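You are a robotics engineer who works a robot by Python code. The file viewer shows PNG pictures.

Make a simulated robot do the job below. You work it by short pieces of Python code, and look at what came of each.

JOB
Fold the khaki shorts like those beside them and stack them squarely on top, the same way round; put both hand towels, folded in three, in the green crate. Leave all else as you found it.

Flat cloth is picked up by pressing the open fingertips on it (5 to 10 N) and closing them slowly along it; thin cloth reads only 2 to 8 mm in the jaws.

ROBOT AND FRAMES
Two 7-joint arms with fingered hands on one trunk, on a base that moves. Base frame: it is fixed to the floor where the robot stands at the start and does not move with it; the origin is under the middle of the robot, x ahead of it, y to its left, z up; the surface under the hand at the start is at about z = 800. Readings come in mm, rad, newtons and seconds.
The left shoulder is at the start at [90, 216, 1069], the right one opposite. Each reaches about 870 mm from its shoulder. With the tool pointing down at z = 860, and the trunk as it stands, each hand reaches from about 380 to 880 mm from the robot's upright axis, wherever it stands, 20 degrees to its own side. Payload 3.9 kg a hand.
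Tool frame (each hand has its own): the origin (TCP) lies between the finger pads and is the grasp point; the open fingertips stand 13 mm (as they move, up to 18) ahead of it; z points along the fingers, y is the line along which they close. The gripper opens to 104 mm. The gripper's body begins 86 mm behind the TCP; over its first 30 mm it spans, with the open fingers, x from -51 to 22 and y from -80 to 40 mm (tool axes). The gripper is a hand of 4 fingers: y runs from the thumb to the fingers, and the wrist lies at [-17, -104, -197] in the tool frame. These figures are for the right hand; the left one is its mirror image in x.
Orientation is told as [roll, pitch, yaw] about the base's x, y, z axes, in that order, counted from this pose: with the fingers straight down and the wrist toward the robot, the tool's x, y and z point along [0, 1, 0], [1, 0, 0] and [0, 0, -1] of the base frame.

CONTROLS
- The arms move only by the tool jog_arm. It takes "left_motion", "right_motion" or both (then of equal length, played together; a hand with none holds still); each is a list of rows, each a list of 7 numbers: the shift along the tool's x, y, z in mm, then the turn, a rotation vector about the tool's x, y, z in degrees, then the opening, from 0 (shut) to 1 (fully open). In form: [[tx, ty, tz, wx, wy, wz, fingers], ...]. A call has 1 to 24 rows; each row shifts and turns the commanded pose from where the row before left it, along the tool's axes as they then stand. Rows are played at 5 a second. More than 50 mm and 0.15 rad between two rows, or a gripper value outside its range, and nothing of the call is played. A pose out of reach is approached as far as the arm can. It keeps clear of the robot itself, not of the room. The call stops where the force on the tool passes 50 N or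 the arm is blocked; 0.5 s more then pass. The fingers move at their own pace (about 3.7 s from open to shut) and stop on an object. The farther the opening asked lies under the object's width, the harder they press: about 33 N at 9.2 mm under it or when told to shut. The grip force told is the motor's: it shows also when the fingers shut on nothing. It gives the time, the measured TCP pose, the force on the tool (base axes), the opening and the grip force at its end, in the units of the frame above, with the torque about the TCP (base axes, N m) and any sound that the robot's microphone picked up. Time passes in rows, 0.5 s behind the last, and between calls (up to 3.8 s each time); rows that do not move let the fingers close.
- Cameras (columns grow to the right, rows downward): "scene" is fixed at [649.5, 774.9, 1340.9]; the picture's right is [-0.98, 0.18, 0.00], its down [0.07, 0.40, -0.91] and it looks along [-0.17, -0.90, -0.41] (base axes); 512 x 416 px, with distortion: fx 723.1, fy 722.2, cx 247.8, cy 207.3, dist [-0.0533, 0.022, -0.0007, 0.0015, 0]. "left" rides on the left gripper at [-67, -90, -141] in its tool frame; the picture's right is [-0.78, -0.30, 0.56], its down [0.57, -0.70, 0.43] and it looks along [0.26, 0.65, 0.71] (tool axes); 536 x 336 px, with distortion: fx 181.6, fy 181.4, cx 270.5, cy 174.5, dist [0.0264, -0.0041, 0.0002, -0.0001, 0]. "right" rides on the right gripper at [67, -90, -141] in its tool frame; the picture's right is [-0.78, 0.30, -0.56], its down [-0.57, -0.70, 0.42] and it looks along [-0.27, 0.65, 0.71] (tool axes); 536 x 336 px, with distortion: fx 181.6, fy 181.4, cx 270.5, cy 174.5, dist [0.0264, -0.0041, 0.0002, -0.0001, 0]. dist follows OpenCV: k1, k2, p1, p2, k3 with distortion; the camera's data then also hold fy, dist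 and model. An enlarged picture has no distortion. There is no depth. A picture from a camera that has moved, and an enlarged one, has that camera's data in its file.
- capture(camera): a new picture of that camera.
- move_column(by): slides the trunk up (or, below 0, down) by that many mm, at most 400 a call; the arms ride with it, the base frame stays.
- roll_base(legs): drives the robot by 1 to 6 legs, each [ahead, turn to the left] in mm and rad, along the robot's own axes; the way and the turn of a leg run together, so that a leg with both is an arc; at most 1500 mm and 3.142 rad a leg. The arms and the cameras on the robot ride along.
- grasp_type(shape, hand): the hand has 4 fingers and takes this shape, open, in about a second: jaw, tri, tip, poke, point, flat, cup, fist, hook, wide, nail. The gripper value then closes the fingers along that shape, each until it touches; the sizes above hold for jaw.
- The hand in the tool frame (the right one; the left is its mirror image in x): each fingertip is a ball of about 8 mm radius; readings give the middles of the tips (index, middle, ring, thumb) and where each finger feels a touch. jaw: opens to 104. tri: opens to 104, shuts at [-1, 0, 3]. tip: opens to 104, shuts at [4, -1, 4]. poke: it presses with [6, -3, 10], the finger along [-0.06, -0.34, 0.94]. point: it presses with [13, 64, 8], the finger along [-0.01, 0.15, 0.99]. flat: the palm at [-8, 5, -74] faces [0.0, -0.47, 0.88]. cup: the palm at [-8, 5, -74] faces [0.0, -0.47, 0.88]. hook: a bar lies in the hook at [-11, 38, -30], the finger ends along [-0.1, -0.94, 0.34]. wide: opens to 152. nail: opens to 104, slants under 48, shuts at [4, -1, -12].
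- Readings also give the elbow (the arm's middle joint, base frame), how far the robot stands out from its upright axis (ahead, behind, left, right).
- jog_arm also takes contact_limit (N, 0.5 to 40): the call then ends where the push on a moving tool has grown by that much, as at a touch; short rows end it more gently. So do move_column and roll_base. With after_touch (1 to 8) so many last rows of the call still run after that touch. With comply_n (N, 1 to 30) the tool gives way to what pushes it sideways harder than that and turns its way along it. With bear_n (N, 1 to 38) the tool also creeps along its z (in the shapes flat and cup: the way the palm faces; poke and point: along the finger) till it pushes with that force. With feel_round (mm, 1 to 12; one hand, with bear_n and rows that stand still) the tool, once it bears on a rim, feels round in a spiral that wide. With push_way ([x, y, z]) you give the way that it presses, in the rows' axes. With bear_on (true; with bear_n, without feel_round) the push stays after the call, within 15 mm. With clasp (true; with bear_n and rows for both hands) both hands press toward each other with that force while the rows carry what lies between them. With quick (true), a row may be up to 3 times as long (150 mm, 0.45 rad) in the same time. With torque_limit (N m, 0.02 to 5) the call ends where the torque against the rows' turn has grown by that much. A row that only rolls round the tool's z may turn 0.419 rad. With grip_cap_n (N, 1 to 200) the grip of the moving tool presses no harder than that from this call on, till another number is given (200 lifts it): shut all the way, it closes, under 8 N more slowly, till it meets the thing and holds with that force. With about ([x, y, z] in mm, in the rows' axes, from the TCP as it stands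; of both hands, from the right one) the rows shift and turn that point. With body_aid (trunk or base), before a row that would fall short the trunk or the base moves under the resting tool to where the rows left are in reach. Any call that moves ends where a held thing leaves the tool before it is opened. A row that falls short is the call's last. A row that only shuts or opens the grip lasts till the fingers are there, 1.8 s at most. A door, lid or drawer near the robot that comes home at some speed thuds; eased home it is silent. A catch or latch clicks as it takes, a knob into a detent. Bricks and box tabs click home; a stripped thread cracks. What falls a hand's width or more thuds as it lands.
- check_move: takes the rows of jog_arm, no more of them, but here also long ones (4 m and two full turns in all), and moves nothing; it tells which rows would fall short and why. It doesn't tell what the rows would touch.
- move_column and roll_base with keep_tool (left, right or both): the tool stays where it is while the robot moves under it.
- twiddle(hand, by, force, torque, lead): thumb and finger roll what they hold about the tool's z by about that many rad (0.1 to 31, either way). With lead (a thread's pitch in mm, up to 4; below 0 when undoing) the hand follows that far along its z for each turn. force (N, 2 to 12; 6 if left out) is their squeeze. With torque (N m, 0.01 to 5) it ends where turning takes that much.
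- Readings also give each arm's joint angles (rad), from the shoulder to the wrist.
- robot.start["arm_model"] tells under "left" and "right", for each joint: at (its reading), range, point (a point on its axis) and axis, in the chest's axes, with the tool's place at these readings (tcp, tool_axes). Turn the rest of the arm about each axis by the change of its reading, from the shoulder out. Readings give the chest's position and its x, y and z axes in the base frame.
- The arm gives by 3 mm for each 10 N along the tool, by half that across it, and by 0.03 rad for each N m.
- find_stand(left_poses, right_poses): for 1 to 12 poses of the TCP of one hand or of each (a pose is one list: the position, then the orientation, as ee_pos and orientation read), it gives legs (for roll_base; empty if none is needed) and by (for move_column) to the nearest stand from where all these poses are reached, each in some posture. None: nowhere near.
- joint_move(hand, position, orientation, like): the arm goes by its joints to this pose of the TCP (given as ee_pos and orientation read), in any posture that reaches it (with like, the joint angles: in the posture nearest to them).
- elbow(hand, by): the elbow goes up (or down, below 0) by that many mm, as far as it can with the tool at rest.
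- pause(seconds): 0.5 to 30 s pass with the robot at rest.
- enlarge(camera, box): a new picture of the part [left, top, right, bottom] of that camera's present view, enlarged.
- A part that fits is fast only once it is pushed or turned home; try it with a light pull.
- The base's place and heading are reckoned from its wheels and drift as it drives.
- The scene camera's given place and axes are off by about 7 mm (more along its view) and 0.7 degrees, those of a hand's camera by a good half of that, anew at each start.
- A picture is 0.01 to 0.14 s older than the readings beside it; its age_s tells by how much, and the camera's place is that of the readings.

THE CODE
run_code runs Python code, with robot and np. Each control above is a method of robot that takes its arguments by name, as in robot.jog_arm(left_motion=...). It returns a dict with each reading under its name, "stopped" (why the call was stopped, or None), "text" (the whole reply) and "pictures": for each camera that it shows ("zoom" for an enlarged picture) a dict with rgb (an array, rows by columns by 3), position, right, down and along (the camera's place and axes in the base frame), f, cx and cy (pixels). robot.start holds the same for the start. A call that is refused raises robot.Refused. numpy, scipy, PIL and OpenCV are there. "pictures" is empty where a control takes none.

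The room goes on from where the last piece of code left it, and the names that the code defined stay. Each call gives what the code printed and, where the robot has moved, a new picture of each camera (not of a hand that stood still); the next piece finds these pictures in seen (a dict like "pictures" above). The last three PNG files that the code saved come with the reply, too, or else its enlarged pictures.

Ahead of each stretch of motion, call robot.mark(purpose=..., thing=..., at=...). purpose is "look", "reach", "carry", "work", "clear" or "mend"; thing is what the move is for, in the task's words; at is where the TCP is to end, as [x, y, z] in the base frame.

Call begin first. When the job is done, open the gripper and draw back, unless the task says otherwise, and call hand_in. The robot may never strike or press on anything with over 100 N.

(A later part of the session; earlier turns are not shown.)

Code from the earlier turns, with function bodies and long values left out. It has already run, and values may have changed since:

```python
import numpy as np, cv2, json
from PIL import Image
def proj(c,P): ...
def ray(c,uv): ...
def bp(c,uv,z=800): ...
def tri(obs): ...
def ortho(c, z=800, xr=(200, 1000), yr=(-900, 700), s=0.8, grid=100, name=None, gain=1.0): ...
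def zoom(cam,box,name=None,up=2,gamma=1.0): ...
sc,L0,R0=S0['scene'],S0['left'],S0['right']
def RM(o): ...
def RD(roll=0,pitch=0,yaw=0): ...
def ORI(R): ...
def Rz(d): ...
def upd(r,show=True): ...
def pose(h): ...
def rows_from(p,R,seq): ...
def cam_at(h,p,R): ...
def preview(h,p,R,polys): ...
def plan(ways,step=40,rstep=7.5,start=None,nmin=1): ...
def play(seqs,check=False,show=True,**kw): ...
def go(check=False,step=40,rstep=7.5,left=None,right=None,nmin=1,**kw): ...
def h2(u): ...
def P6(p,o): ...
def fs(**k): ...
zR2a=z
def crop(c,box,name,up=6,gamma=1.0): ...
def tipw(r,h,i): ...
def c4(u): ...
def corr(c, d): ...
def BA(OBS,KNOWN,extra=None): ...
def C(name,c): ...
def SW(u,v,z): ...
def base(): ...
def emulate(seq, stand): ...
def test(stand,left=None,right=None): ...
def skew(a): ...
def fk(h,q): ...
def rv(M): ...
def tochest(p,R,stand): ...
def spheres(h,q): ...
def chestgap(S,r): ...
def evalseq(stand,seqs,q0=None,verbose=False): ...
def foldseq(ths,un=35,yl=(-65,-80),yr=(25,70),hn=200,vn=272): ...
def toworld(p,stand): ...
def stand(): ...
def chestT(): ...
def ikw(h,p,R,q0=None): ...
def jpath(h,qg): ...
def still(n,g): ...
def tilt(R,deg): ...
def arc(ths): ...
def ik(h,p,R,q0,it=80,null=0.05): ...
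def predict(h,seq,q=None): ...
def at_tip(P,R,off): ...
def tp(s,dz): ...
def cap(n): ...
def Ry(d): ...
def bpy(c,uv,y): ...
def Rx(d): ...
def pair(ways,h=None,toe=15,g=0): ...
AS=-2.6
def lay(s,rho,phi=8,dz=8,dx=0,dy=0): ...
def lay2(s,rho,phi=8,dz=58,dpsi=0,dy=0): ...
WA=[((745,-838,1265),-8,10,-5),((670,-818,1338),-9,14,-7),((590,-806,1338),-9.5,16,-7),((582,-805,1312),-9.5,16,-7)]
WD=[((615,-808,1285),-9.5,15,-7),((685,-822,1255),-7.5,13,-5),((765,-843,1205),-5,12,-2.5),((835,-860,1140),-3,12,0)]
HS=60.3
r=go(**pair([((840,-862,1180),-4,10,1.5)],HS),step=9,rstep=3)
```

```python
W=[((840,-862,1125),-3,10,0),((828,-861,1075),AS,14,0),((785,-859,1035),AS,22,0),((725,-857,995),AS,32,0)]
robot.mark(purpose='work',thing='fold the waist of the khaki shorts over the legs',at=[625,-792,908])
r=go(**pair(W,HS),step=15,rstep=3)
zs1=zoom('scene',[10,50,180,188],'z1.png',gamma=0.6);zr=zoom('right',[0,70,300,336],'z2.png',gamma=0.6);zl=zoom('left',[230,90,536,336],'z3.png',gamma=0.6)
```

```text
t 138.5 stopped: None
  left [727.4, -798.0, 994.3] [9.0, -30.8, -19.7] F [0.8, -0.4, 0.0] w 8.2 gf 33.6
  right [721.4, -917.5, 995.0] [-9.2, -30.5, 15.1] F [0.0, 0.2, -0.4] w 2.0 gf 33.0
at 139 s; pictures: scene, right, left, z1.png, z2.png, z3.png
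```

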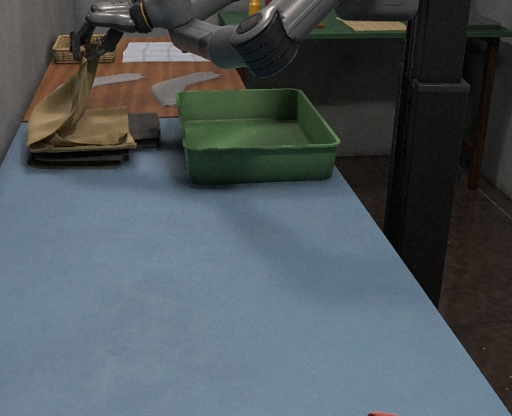

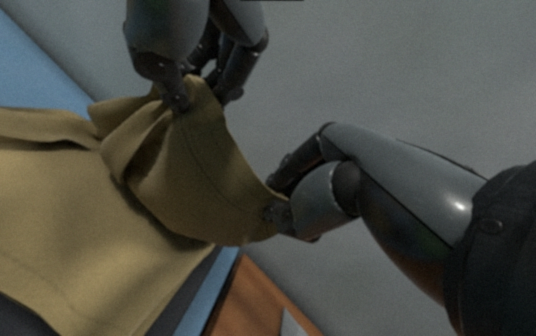

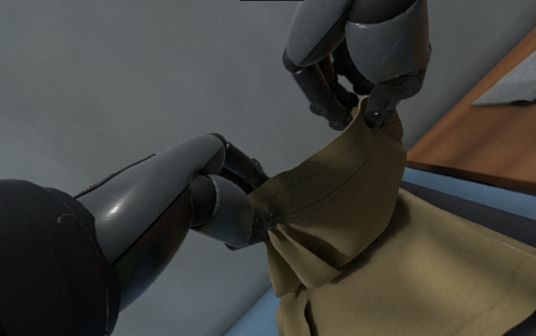

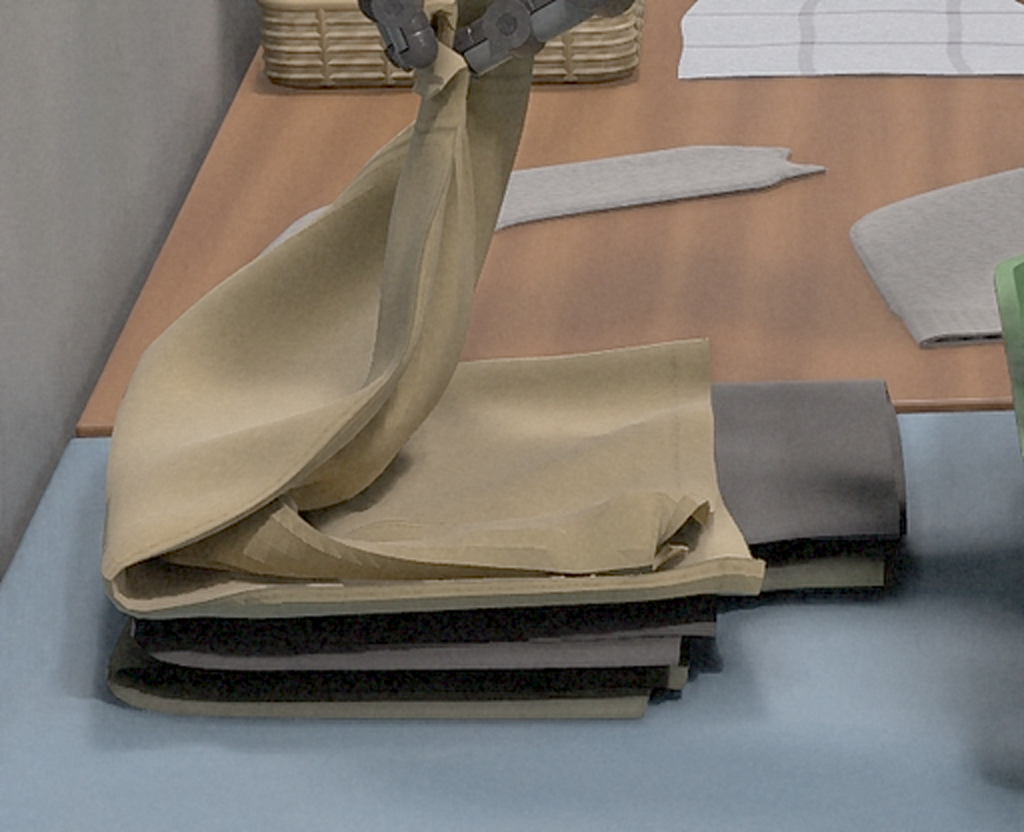

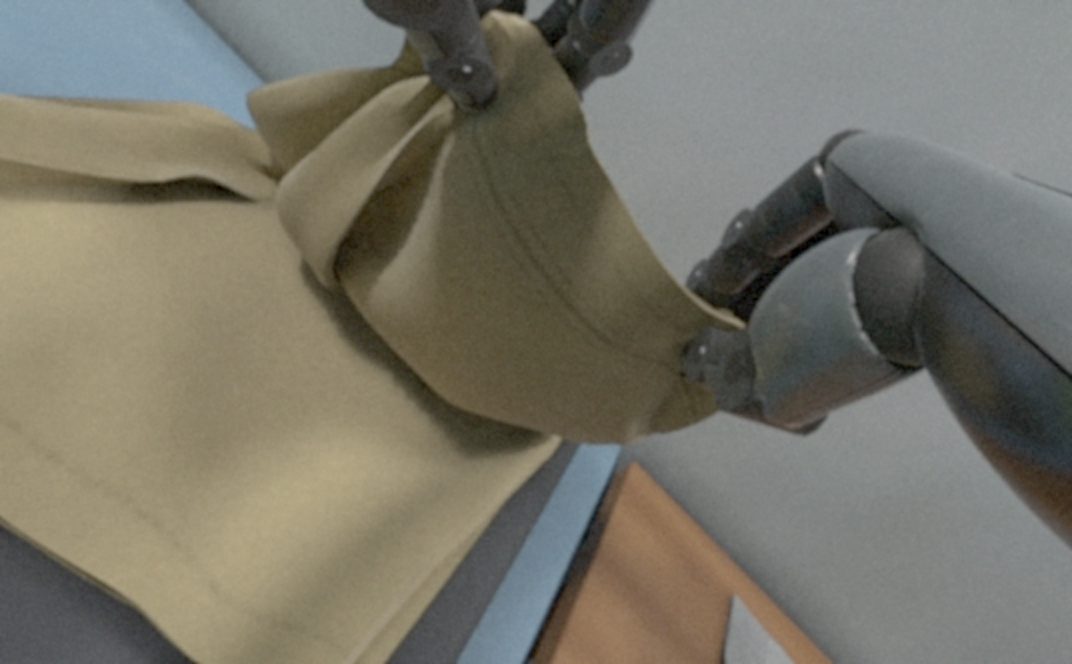

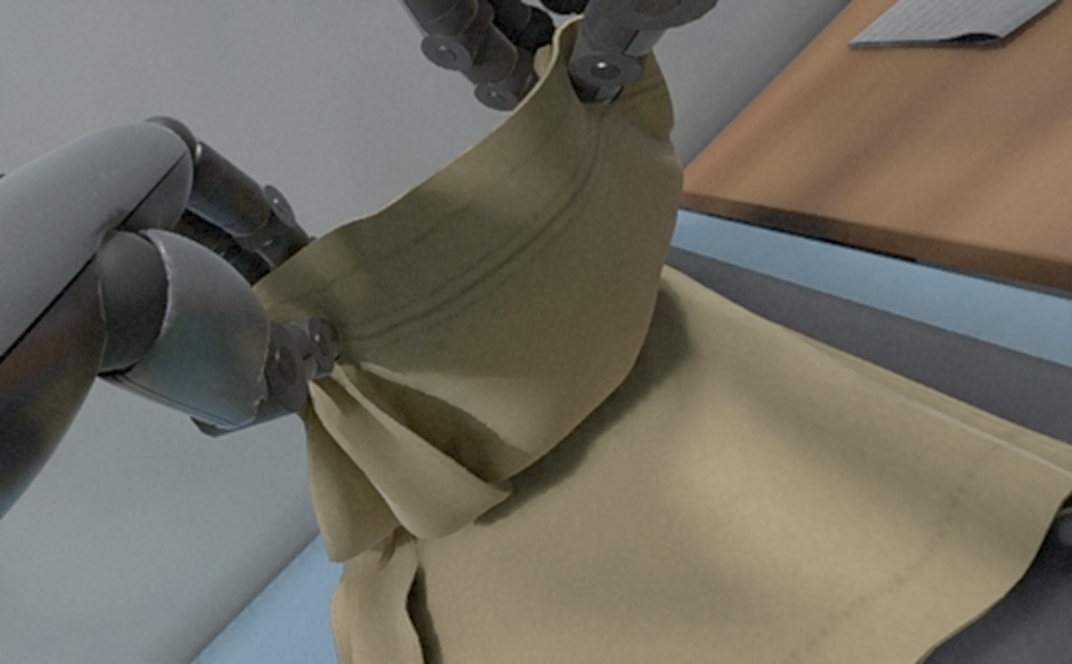

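```python
W=[((665,-855,950),AS,42,0),((617,-853,897),AS,50,0)]
pp=pair(W,HS);go(**pp,check=True);predict('left',pp['left']);predict('right',pp['right'])
r=go(**pp,step=13,rstep=3)
print(r['left_elbow'],r['right_elbow'])
zs1=zoom('scene',[10,50,200,204],'z1.png',gamma=0.6);zr=zoom('right',[0,70,300,336],'z2.png',gamma=0.6);zl=zoom('left',[230,90,536,336],'z3.png',gamma=0.6)
```

```text
4 rows; every row is in reach
left fingertips at the last pose, as now bent (base frame): [[630.0, -804.0, 903.0], [636.0, -786.0, 908.0], [631.0, -766.0, 909.0], [618.0, -790.0, 897.0]]
right fingertips at the last pose, as now bent (base frame): [[624.0, -903.0, 901.0], [626.0, -921.0, 904.0], [621.0, -941.0, 904.0], [612.0, -916.0, 894.0]]
left [ 668. -795.  950.] err 0 elbow [ 370. -413. 1051.] wrist [ 467. -742. 1031.] [ 0.5  0.6 -1.2  1.8 -0.7 -1.1  1.5]
left [ 620. -793.  897.] err 0 elbow [ 325. -415. 1021.] wrist [ 409. -740.  949.] [ 0.3  0.6 -1.2  1.7 -1.1 -1.1  1.7]
right [ 662. -915.  950.] err 0 elbow [  197. -1170.  1075.] wrist [ 457. -949. 1031.] [ 0.4  0.8 -1.   1.8 -0.8 -0.6  1.5]
right [ 614. -913.  897.] err 0 elbow [  145. -1153.  1046.] wrist [ 400. -947.  949.] [ 0.2  0.8 -0.9  1.7 -1.4 -0.6  1.9]
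t 141.5 stopped: None
  left [619.6, -792.2, 897.3] [17.4, -47.8, -25.3] F [0.9, -1.1, 0.3] w 7.8 gf 33.2
  right [614.3, -912.9, 896.8] [-17.2, -47.6, 19.8] F [0.4, 1.0, -0.1] w 1.6 gf 33.3
[357.0, -414.0, 1042.1] [161.2, -1165.0, 1060.1]
at 141 s; pictures: scene, right, left, z1.png, z2.png, z3.png
```

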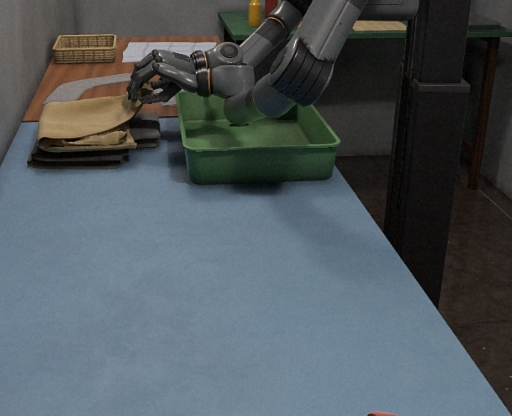

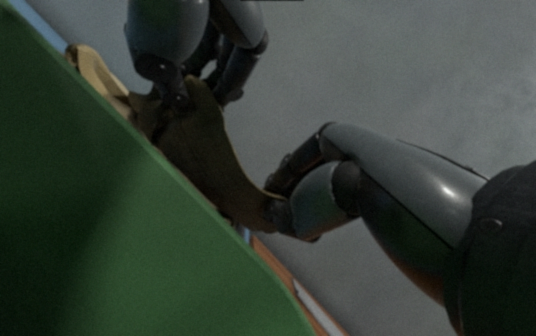

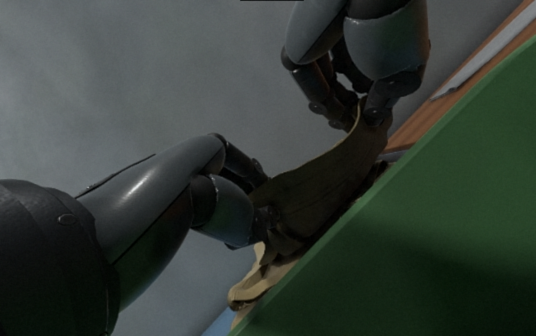

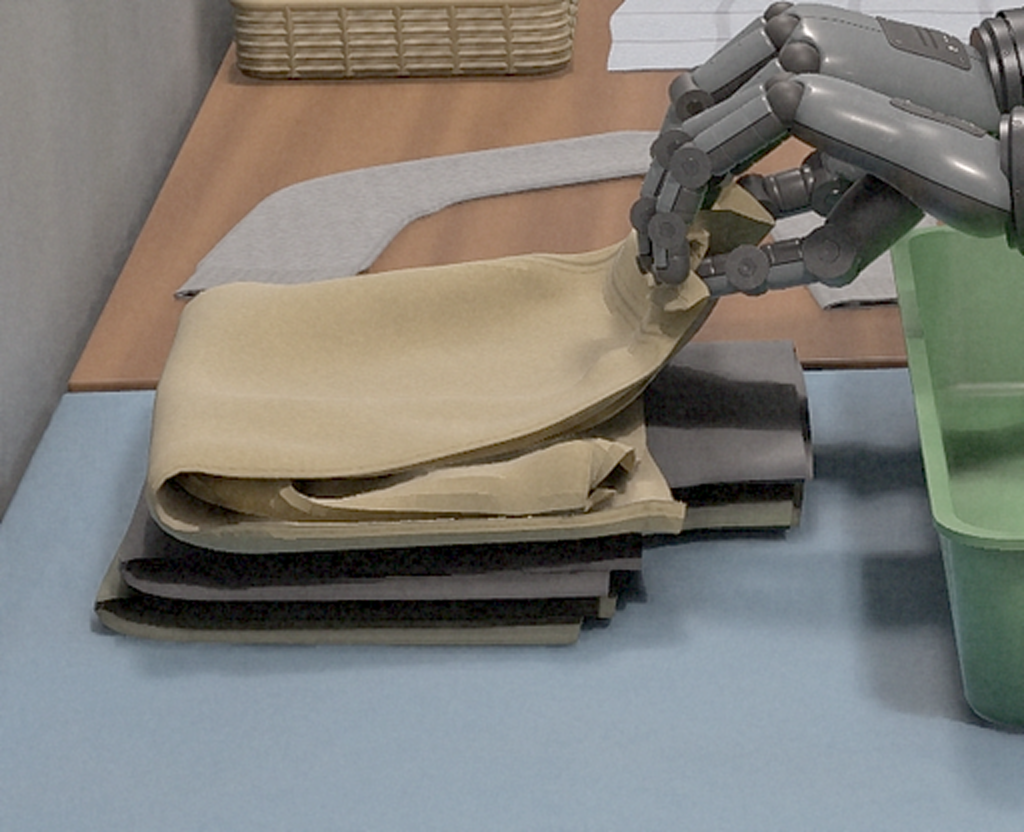

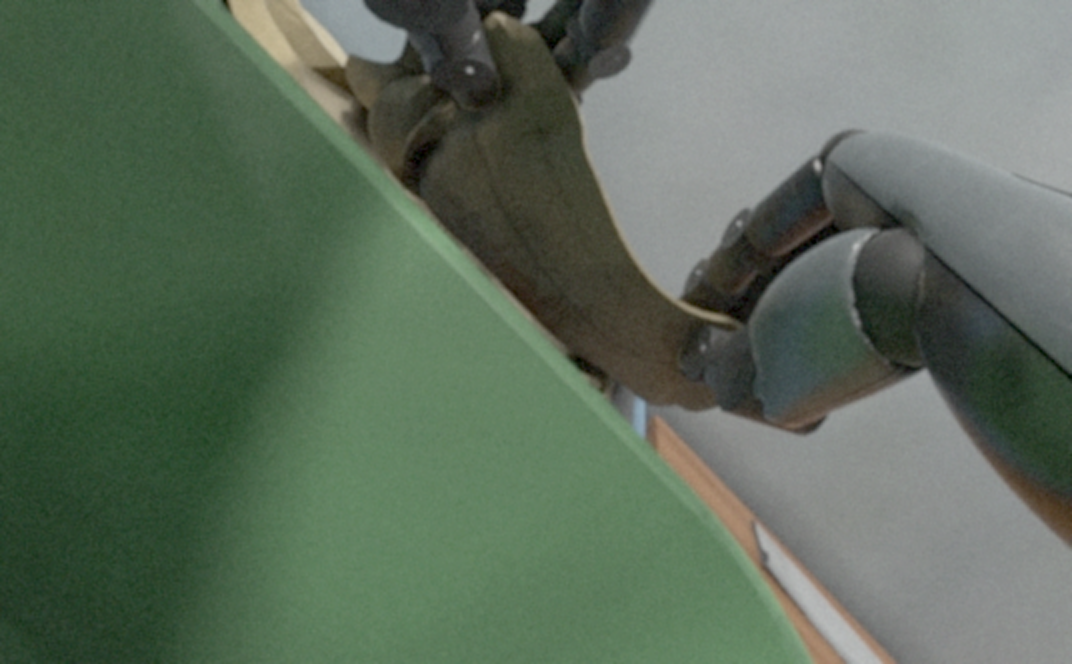

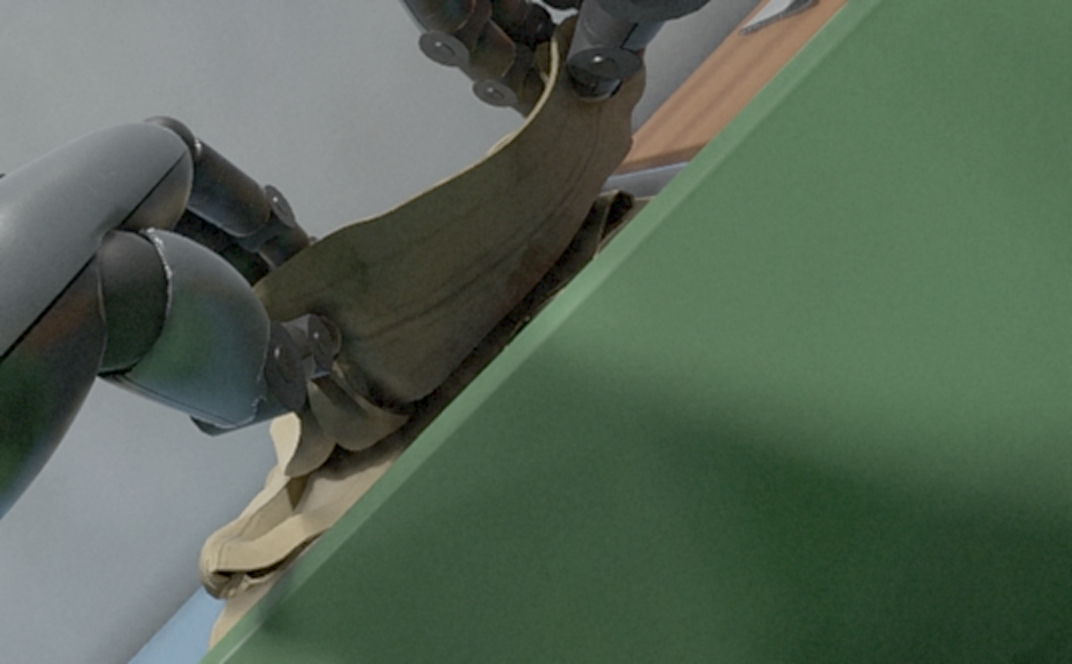

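```python
robot.mark(purpose='clear',thing='khaki shorts on the stack',at=[560,-770,1030])
seq={}
for h,sg in(('left',1),('right',-1)):
    p,R=pose(h);s=[]
    for i in range(1,8):
        s.append((p+R@np.array([0,1.4*i,0])+[-1.5*i,0,0],R,.42*min(1,i/6)))
    p1=s[-1][0]
    for d in [(-12,0,0),(-28,0,2),(-45,0,8),(-58,3,25),(-64,8,55),(-64,14,90)]:
        s.append((p1+np.array([d[0],sg*d[1],d[2]]),R,.45))
    seq[h]=s
play(seq,check=True)
r=play(seq)
zs1=zoom('scene',[10,70,180,208],'z1.png',gamma=0.6)
```

```text
13 rows; every row is in reach
left fingertips at the last pose, as now bent (base frame): [[562.0, -792.0, 1001.0], [568.0, -775.0, 1006.0], [563.0, -754.0, 1007.0], [550.0, -779.0, 995.0]]
right fingertips at the last pose, as now bent (base frame): [[555.0, -915.0, 997.0], [557.0, -933.0, 1001.0], [552.0, -953.0, 1001.0], [544.0, -927.0, 991.0]]
t 145.1 stopped: None
  left [550.7, -780.2, 994.7] [17.4, -47.8, -25.4] F [1.1, 0.1, 0.8] w 46.0 gf 0.0
  right [546.1, -925.1, 992.7] [-17.3, -47.8, 20.1] F [0.0, 0.3, 0.3] w 45.2 gf 0.0
at 145 s; pictures: scene, right, left, z1.png
```

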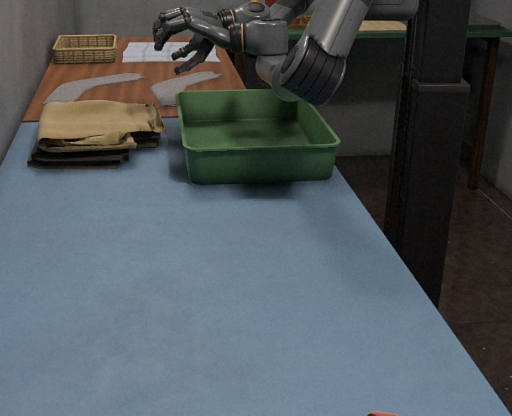

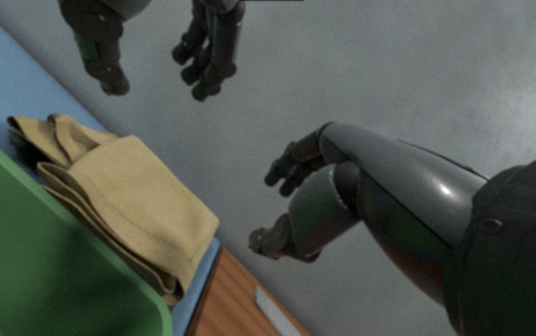

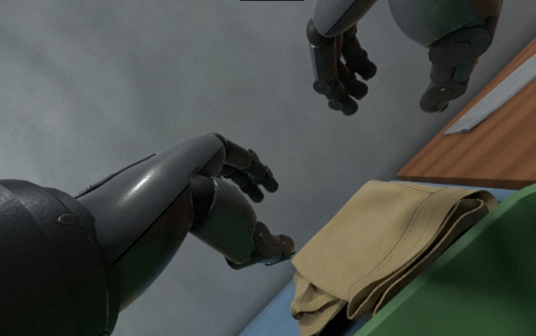

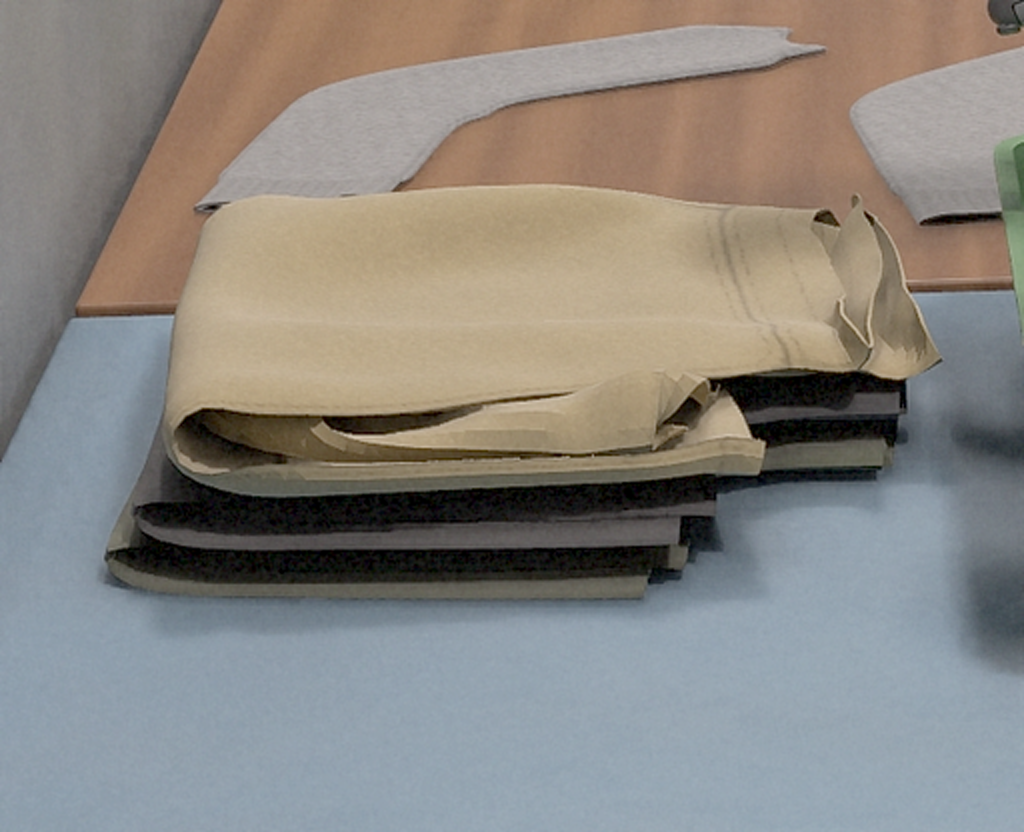

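```python
zr=zoom('right',[0,90,260,320],'z1.png',gamma=0.7);zl=zoom('left',[270,160,520,336],'z2.png',gamma=0.7)
outl=np.array([[843,-676],[832,-952],[570,-950],[576,-753],[620,-755],[650,-740],[650,-658],[663,-640],[843,-676]],float)
def draw(im,P,xr,yr,s,col=(255,0,0)):
    pts=np.array([[(yr[1]-p[1])*s,(xr[1]-p[0])*s] for p in P]).astype(np.int32);cv2.polylines(im,[pts],False,col,1);return im
xr,yr,s=(500,900),(-1020,-580),1.4
a=draw(ortho(C('right',zr),z=852,xr=xr,yr=yr,s=s,grid=50,gain=1.3),outl,xr,yr,s)
b=draw(ortho(C('left',zl),z=852,xr=xr,yr=yr,s=s,grid=50,gain=1.3),outl,xr,yr,s)
Image.fromarray(np.hstack([a,b])).save('o1.png')
```

```text
at 145 s; pictures: z1.png, z2.png, o1.png
```

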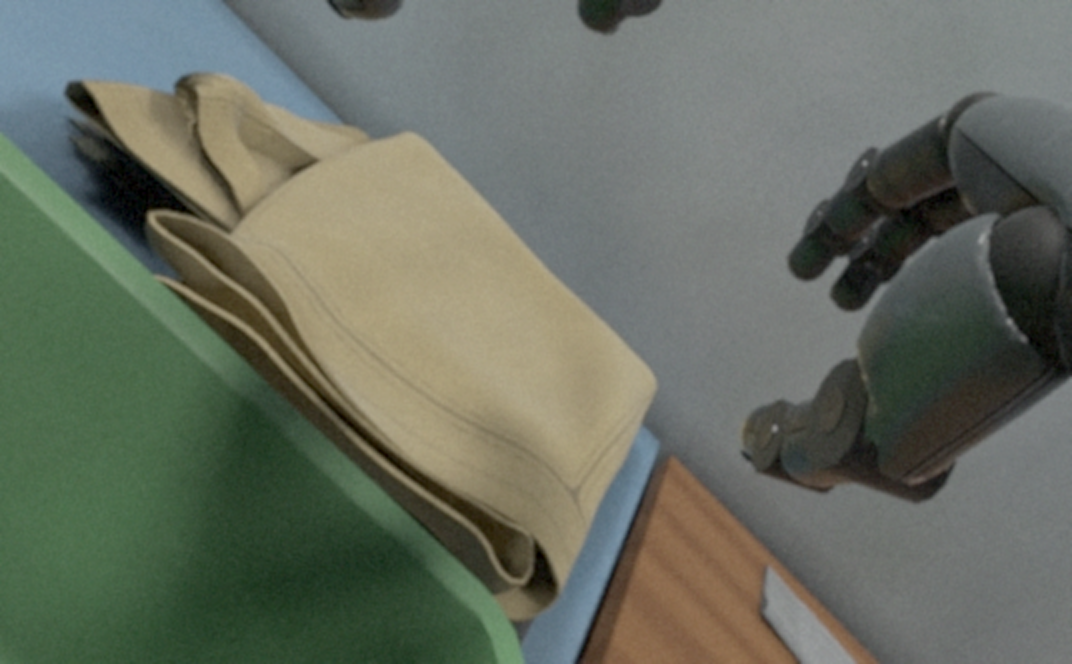

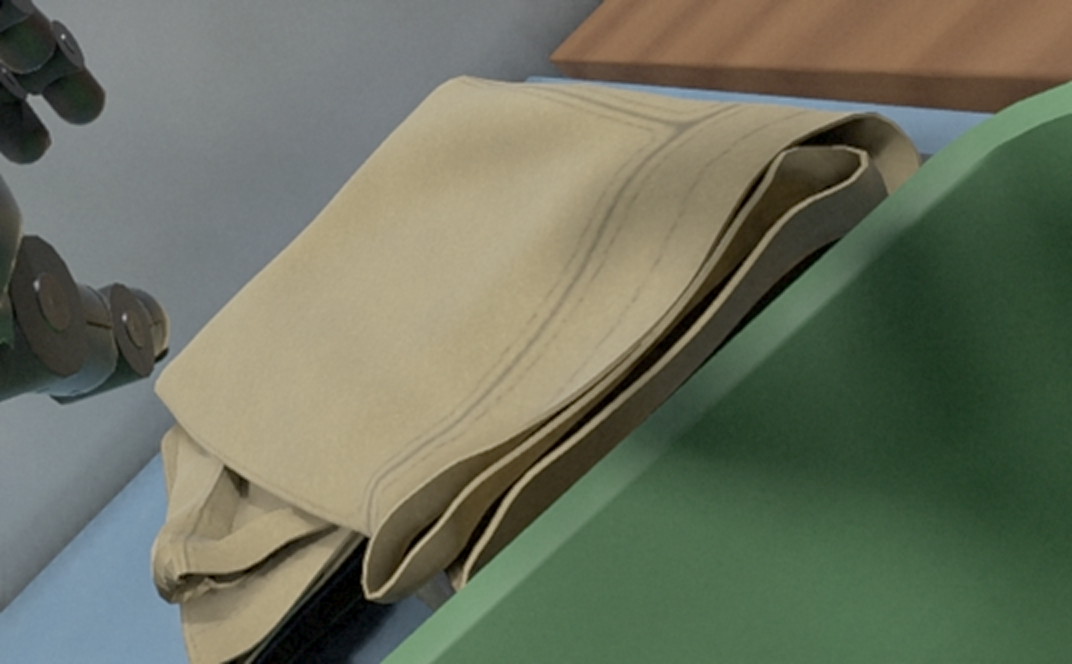

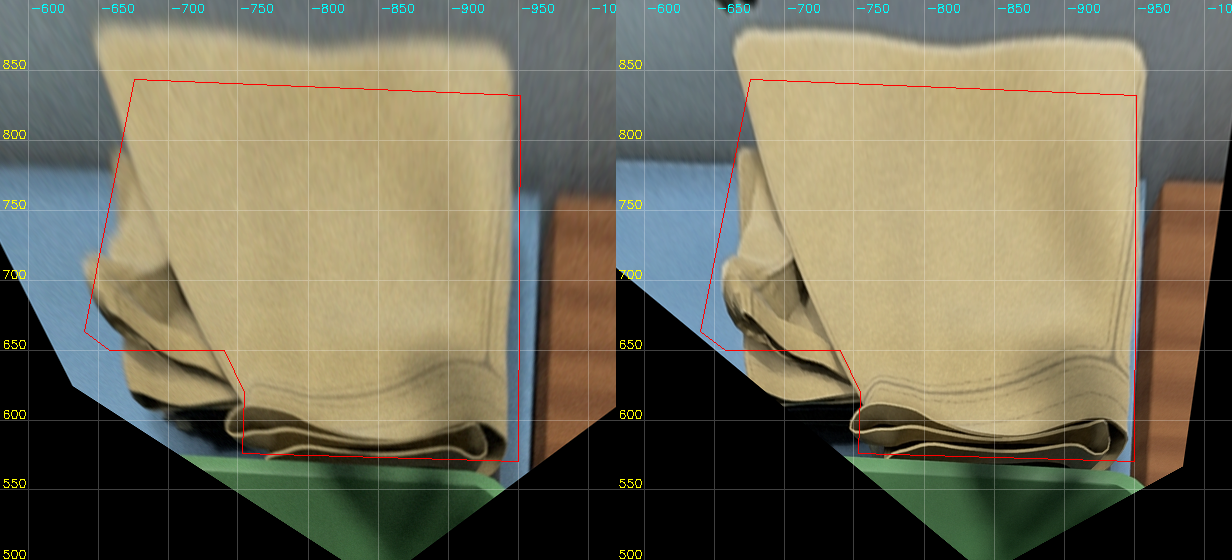

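```python
robot.mark(purpose='clear',thing='khaki shorts on the stack',at=[625,-640,1040])
r=go(left=[((625,-640,1040),RD(0,0,-25),.6)],right=[((570,-1000,1040),RD(0,0,0),.6)],step=30)
zl=zoom('left',[260,30,480,250],'z1.png',gamma=0.7);zr=zoom('right',[40,0,300,220],'z2.png',gamma=0.7)
a=draw(ortho(C('right',zr),z=855,xr=xr,yr=yr,s=s,grid=50,gain=1.3),outl,xr,yr,s)
b=draw(ortho(C('left',zl),z=855,xr=xr,yr=yr,s=s,grid=50,gain=1.3),outl,xr,yr,s)
Image.fromarray(np.hstack([a,b])).save('o1.png')
print(r['left_joint angles'],r['right_joint angles'])
```

```text
t 147.6 stopped: None
  left [626.3, -640.5, 1039.4] [-0.1, 0.2, -25.0] F [0.9, -0.3, -0.1] w 63.2 gf 0.0
  right [570.0, -1000.1, 1040.4] [0.0, 0.1, -0.2] F [0.1, 0.3, 0.1] w 61.6 gf 0.0
[0.581, 1.363, -0.733, 2.368, 0.843, -1.131, 0.956] [0.698, 1.365, -0.853, 2.347, 0.813, -1.148, 1.072]
at 148 s; pictures: scene, right, left, z1.png, z2.png, o1.png
```

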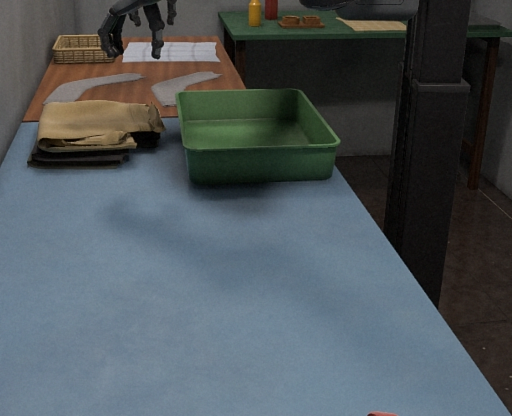

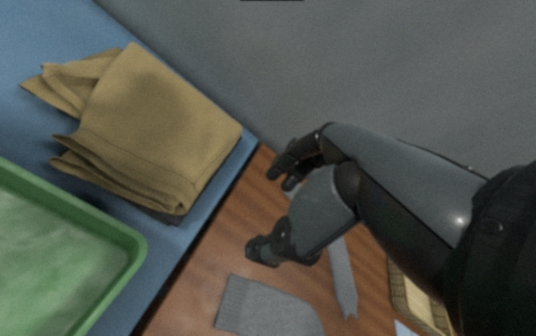

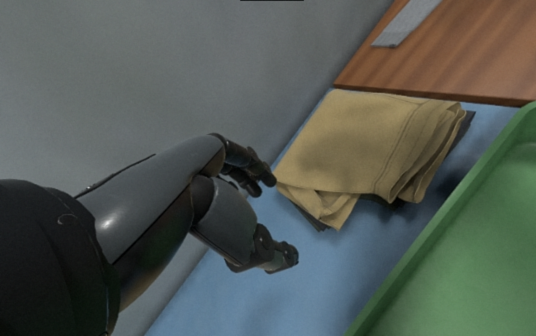

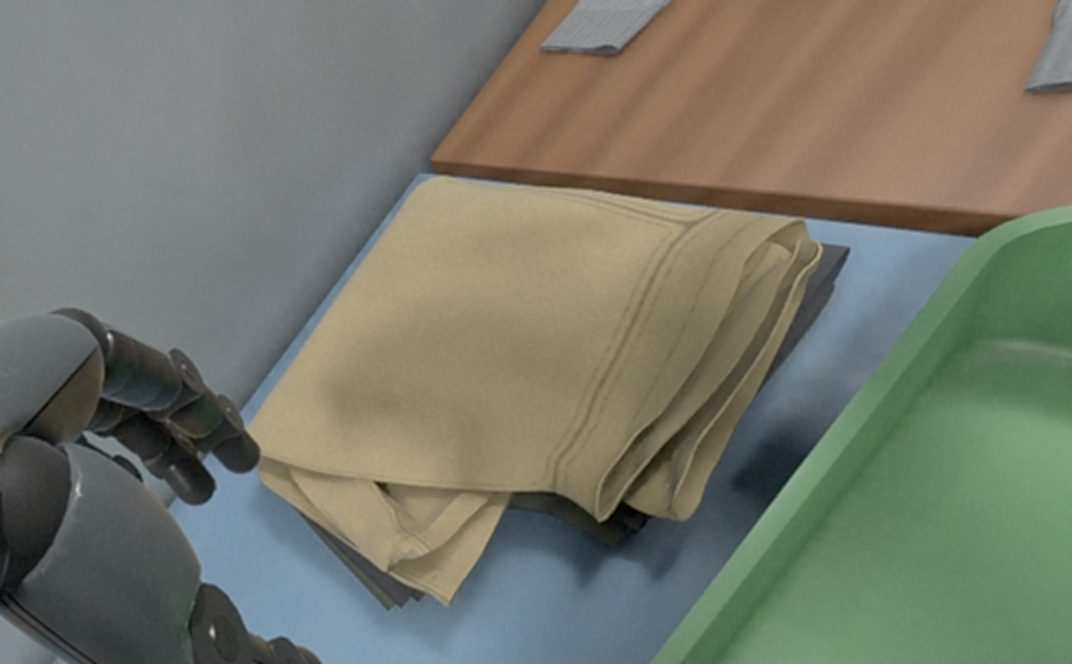

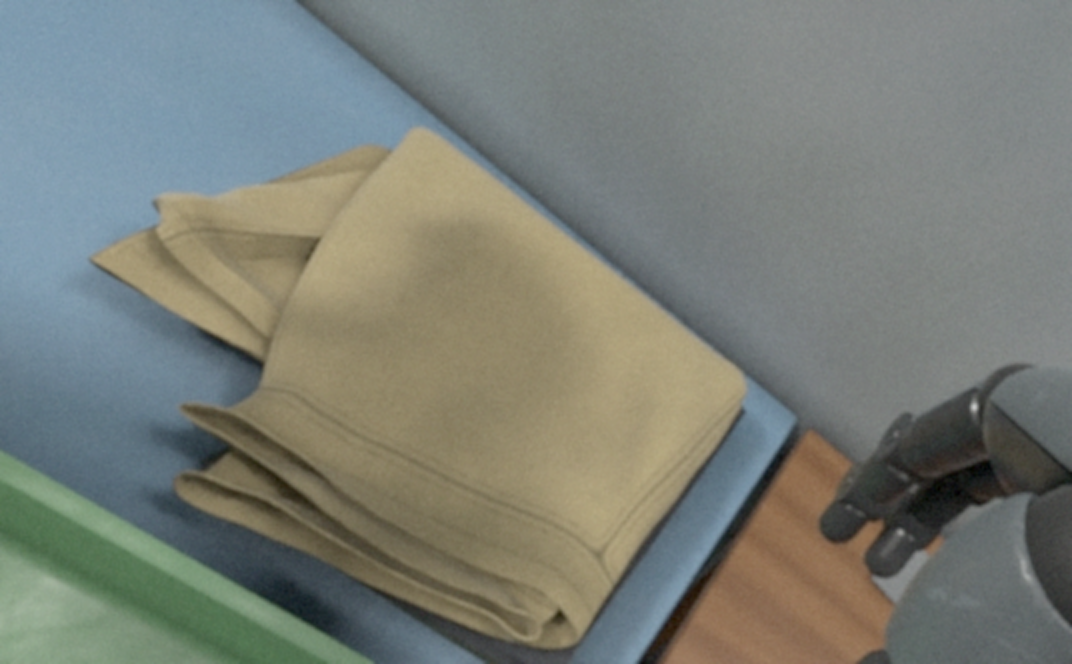

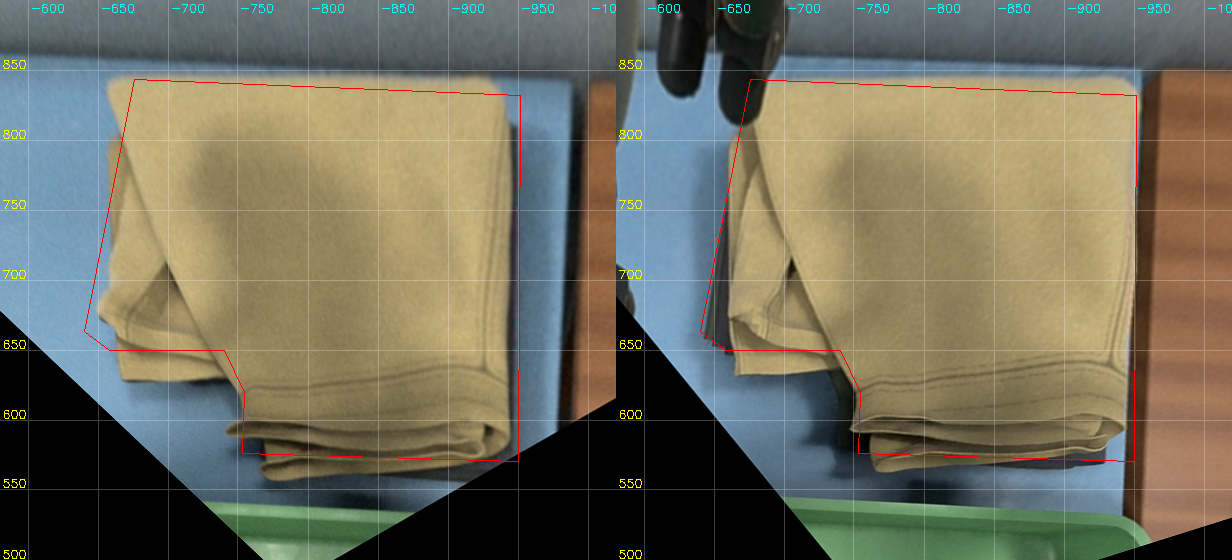

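```python
robot.mark(purpose='reach',thing='red hand towel',at=[350,180,1040])
r=upd(robot.roll_base(legs=[[-55,1.73],[465,0],[0,-0.80]]))
print(r['robot x, y, heading'])
a=ortho(C('left',cap('left')),z=815,xr=(150,950),yr=(-50,850),s=0.75,grid=100,gain=1.3)
b=ortho(C('right',cap('right')),z=815,xr=(150,950),yr=(-50,850),s=0.75,grid=100,gain=1.3)
Image.fromarray(np.hstack([a,b])).save('o1.png')
```

```text
t 149.9 stopped: stopped in leg 1: the robot was blocked (the scanner: something stands in the base's way); the commanded pose is now the measured one
  left [625.9, -635.0, 1039.5] [-0.1, 0.2, -24.5] F [0.6, -0.4, -0.4] w 63.2 gf 0.1
  right [572.5, -995.7, 1040.1] [0.0, 0.1, 0.3] F [0.0, 0.2, -0.1] w 61.6 gf 0.1
[82.0, -730.4, -0.176]
at 150 s; pictures: scene, right, left, o1.png
```

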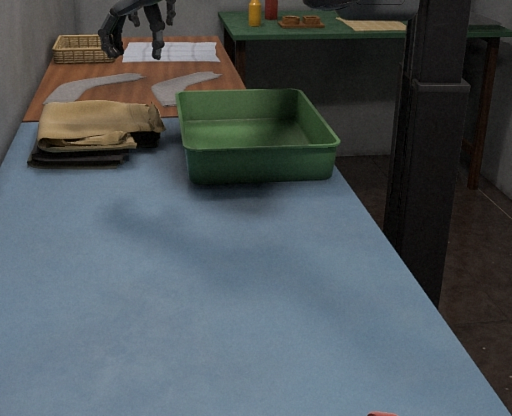

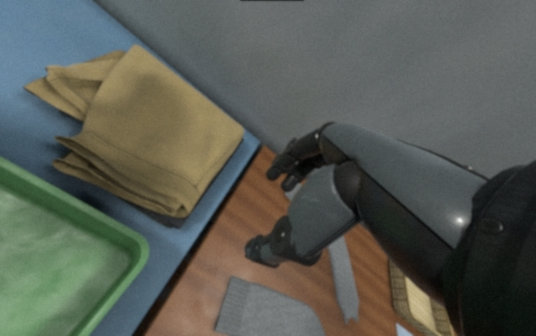

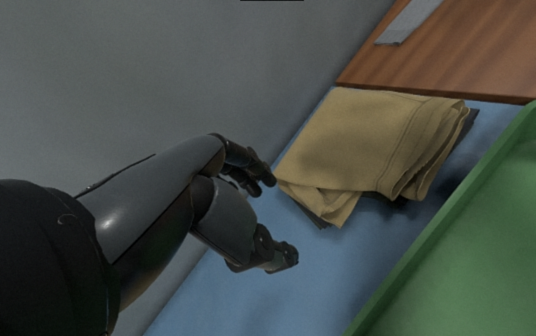

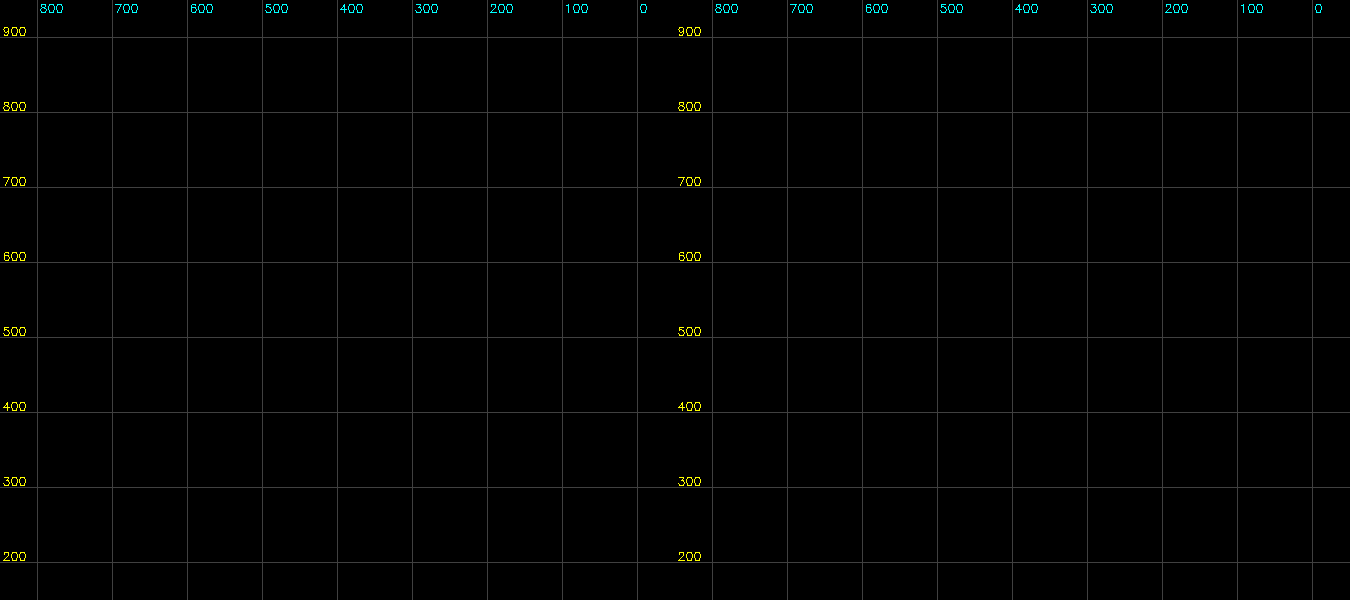

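```python
r=upd(robot.roll_base(legs=[[-75,0],[0,1.65],[430,0],[0,-0.72]]))
print(r['robot x, y, heading'])
a=ortho(C('left',cap('left')),z=815,xr=(150,950),yr=(-50,850),s=0.75,grid=100,gain=1.3)
b=ortho(C('right',cap('right')),z=815,xr=(150,950),yr=(-50,850),s=0.75,grid=100,gain=1.3)
Image.fromarray(np.hstack([a,b])).save('o1.png')
```

```text
t 159.5 stopped: None
  left [315.5, 201.9, 1039.6] [0.0, 0.2, 28.5] F [0.4, 0.1, -0.3] w 63.2 gf 0.0
  right [571.2, -57.6, 1039.7] [0.0, 0.1, 53.3] F [-0.4, -0.2, -0.1] w 61.6 gf 0.0
[62.7, -285.2, 0.748]
at 160 s; pictures: scene, right, left, o1.png
```

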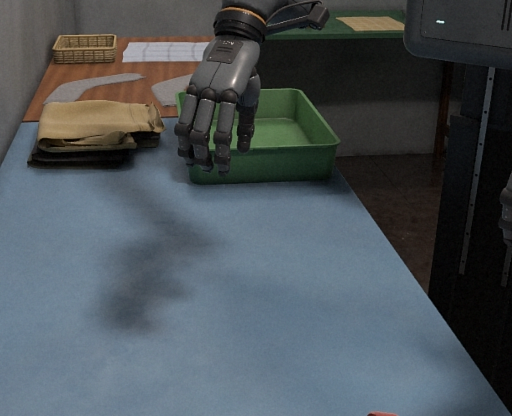

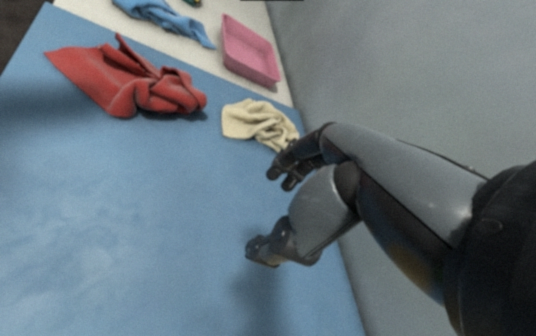

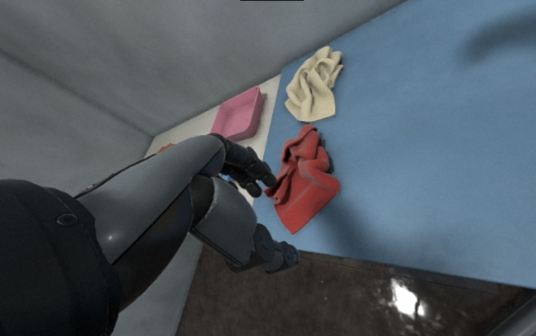

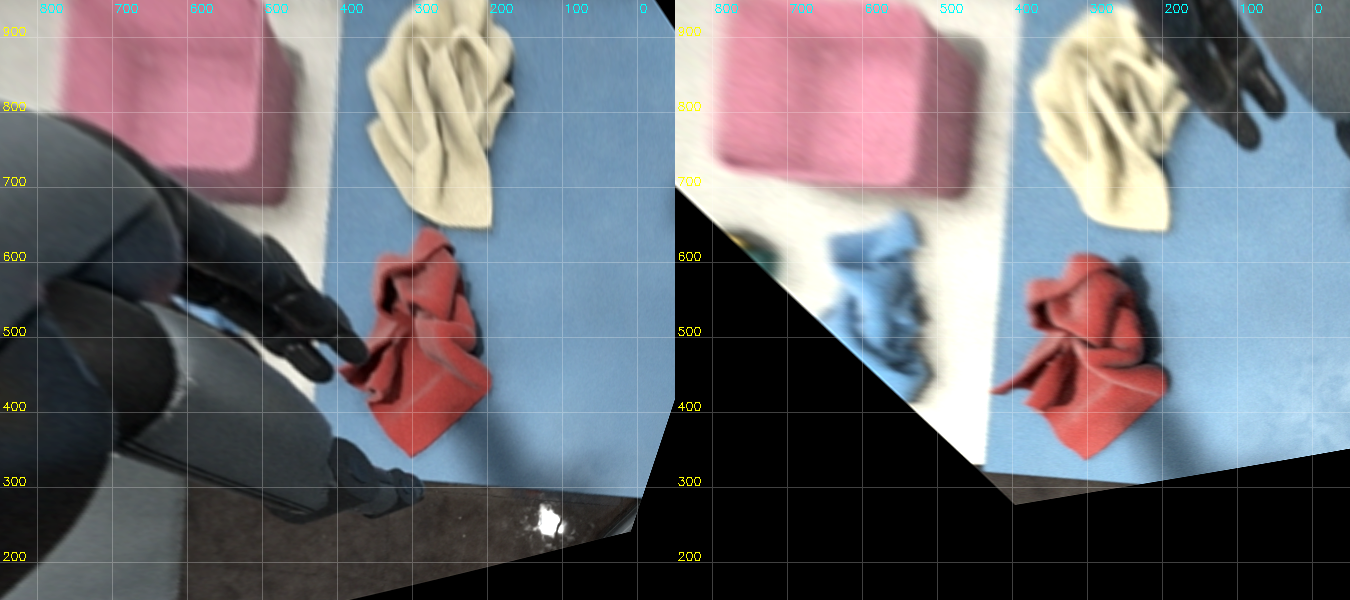

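```python
La,Ra,Sa=cap('left'),cap('right'),cap('scene')
zl=zoom('left',[250,115,360,245],'z1.png',gamma=0.7);zr=zoom('right',[30,15,220,135],'z2.png',gamma=0.7)
zb_=zoom('right',[90,0,300,100],'z3.png',gamma=0.9)
print('true front edge',bp(C('right',zR2a),[h2((385,10)),h2((470,330)),h2((565,660))],800))
print('true left edge',bp(C('left',L0),[(189,240),(186,330)],800),'true far edge',bp(C('left',L0),[(300,139),(500,9)],800))
print('odo front',bp(C('left',La),[(300,250),(400,267),(500,284)],800),bp(C('right',Ra),[(43,2),(0,76)],800))
print('odo left edge',bp(C('left',La),[(281,70),(272,122)],800),bp(C('right',Ra),[(100,25),(295,108)],800))
print('odo far',bp(C('left',La),[(283,68),(400,4)],800),bp(C('right',Ra),[(340,255),(362,330)],800))
```

```text
true front edge [[ 225.1   25.3  800. ]
 [ 211.7 -273.8  800. ]
 [ 205.3 -493.2  800. ]]
true left edge [[853.8 426.2 800. ]
 [628.3 437.5 800. ]] true far edge [[ 911.3  -42.1  800. ]
 [ 859.8 -476.1  800. ]]
odo front [[310.1 288.5 800. ]
 [295.1 115.8 800. ]
 [286.9  16.3 800. ]] [[313.8 455.6 800. ]
 [298.1 243.4 800. ]]
odo left edge [[1006.4  404.2  800. ]
 [ 725.8  413.8  800. ]] [[396.2 453.6 800. ]
 [996.2 409.9 800. ]]
odo far [[1.0124e+03 3.9510e+02 8.0000e+02]
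 [9.9360e+02 4.0000e-01 8.0000e+02]] [[ 963.6 -164.6  800. ]
 [ 948.1 -339.3  800. ]]
at 160 s; pictures: z1.png, z2.png, z3.png
```

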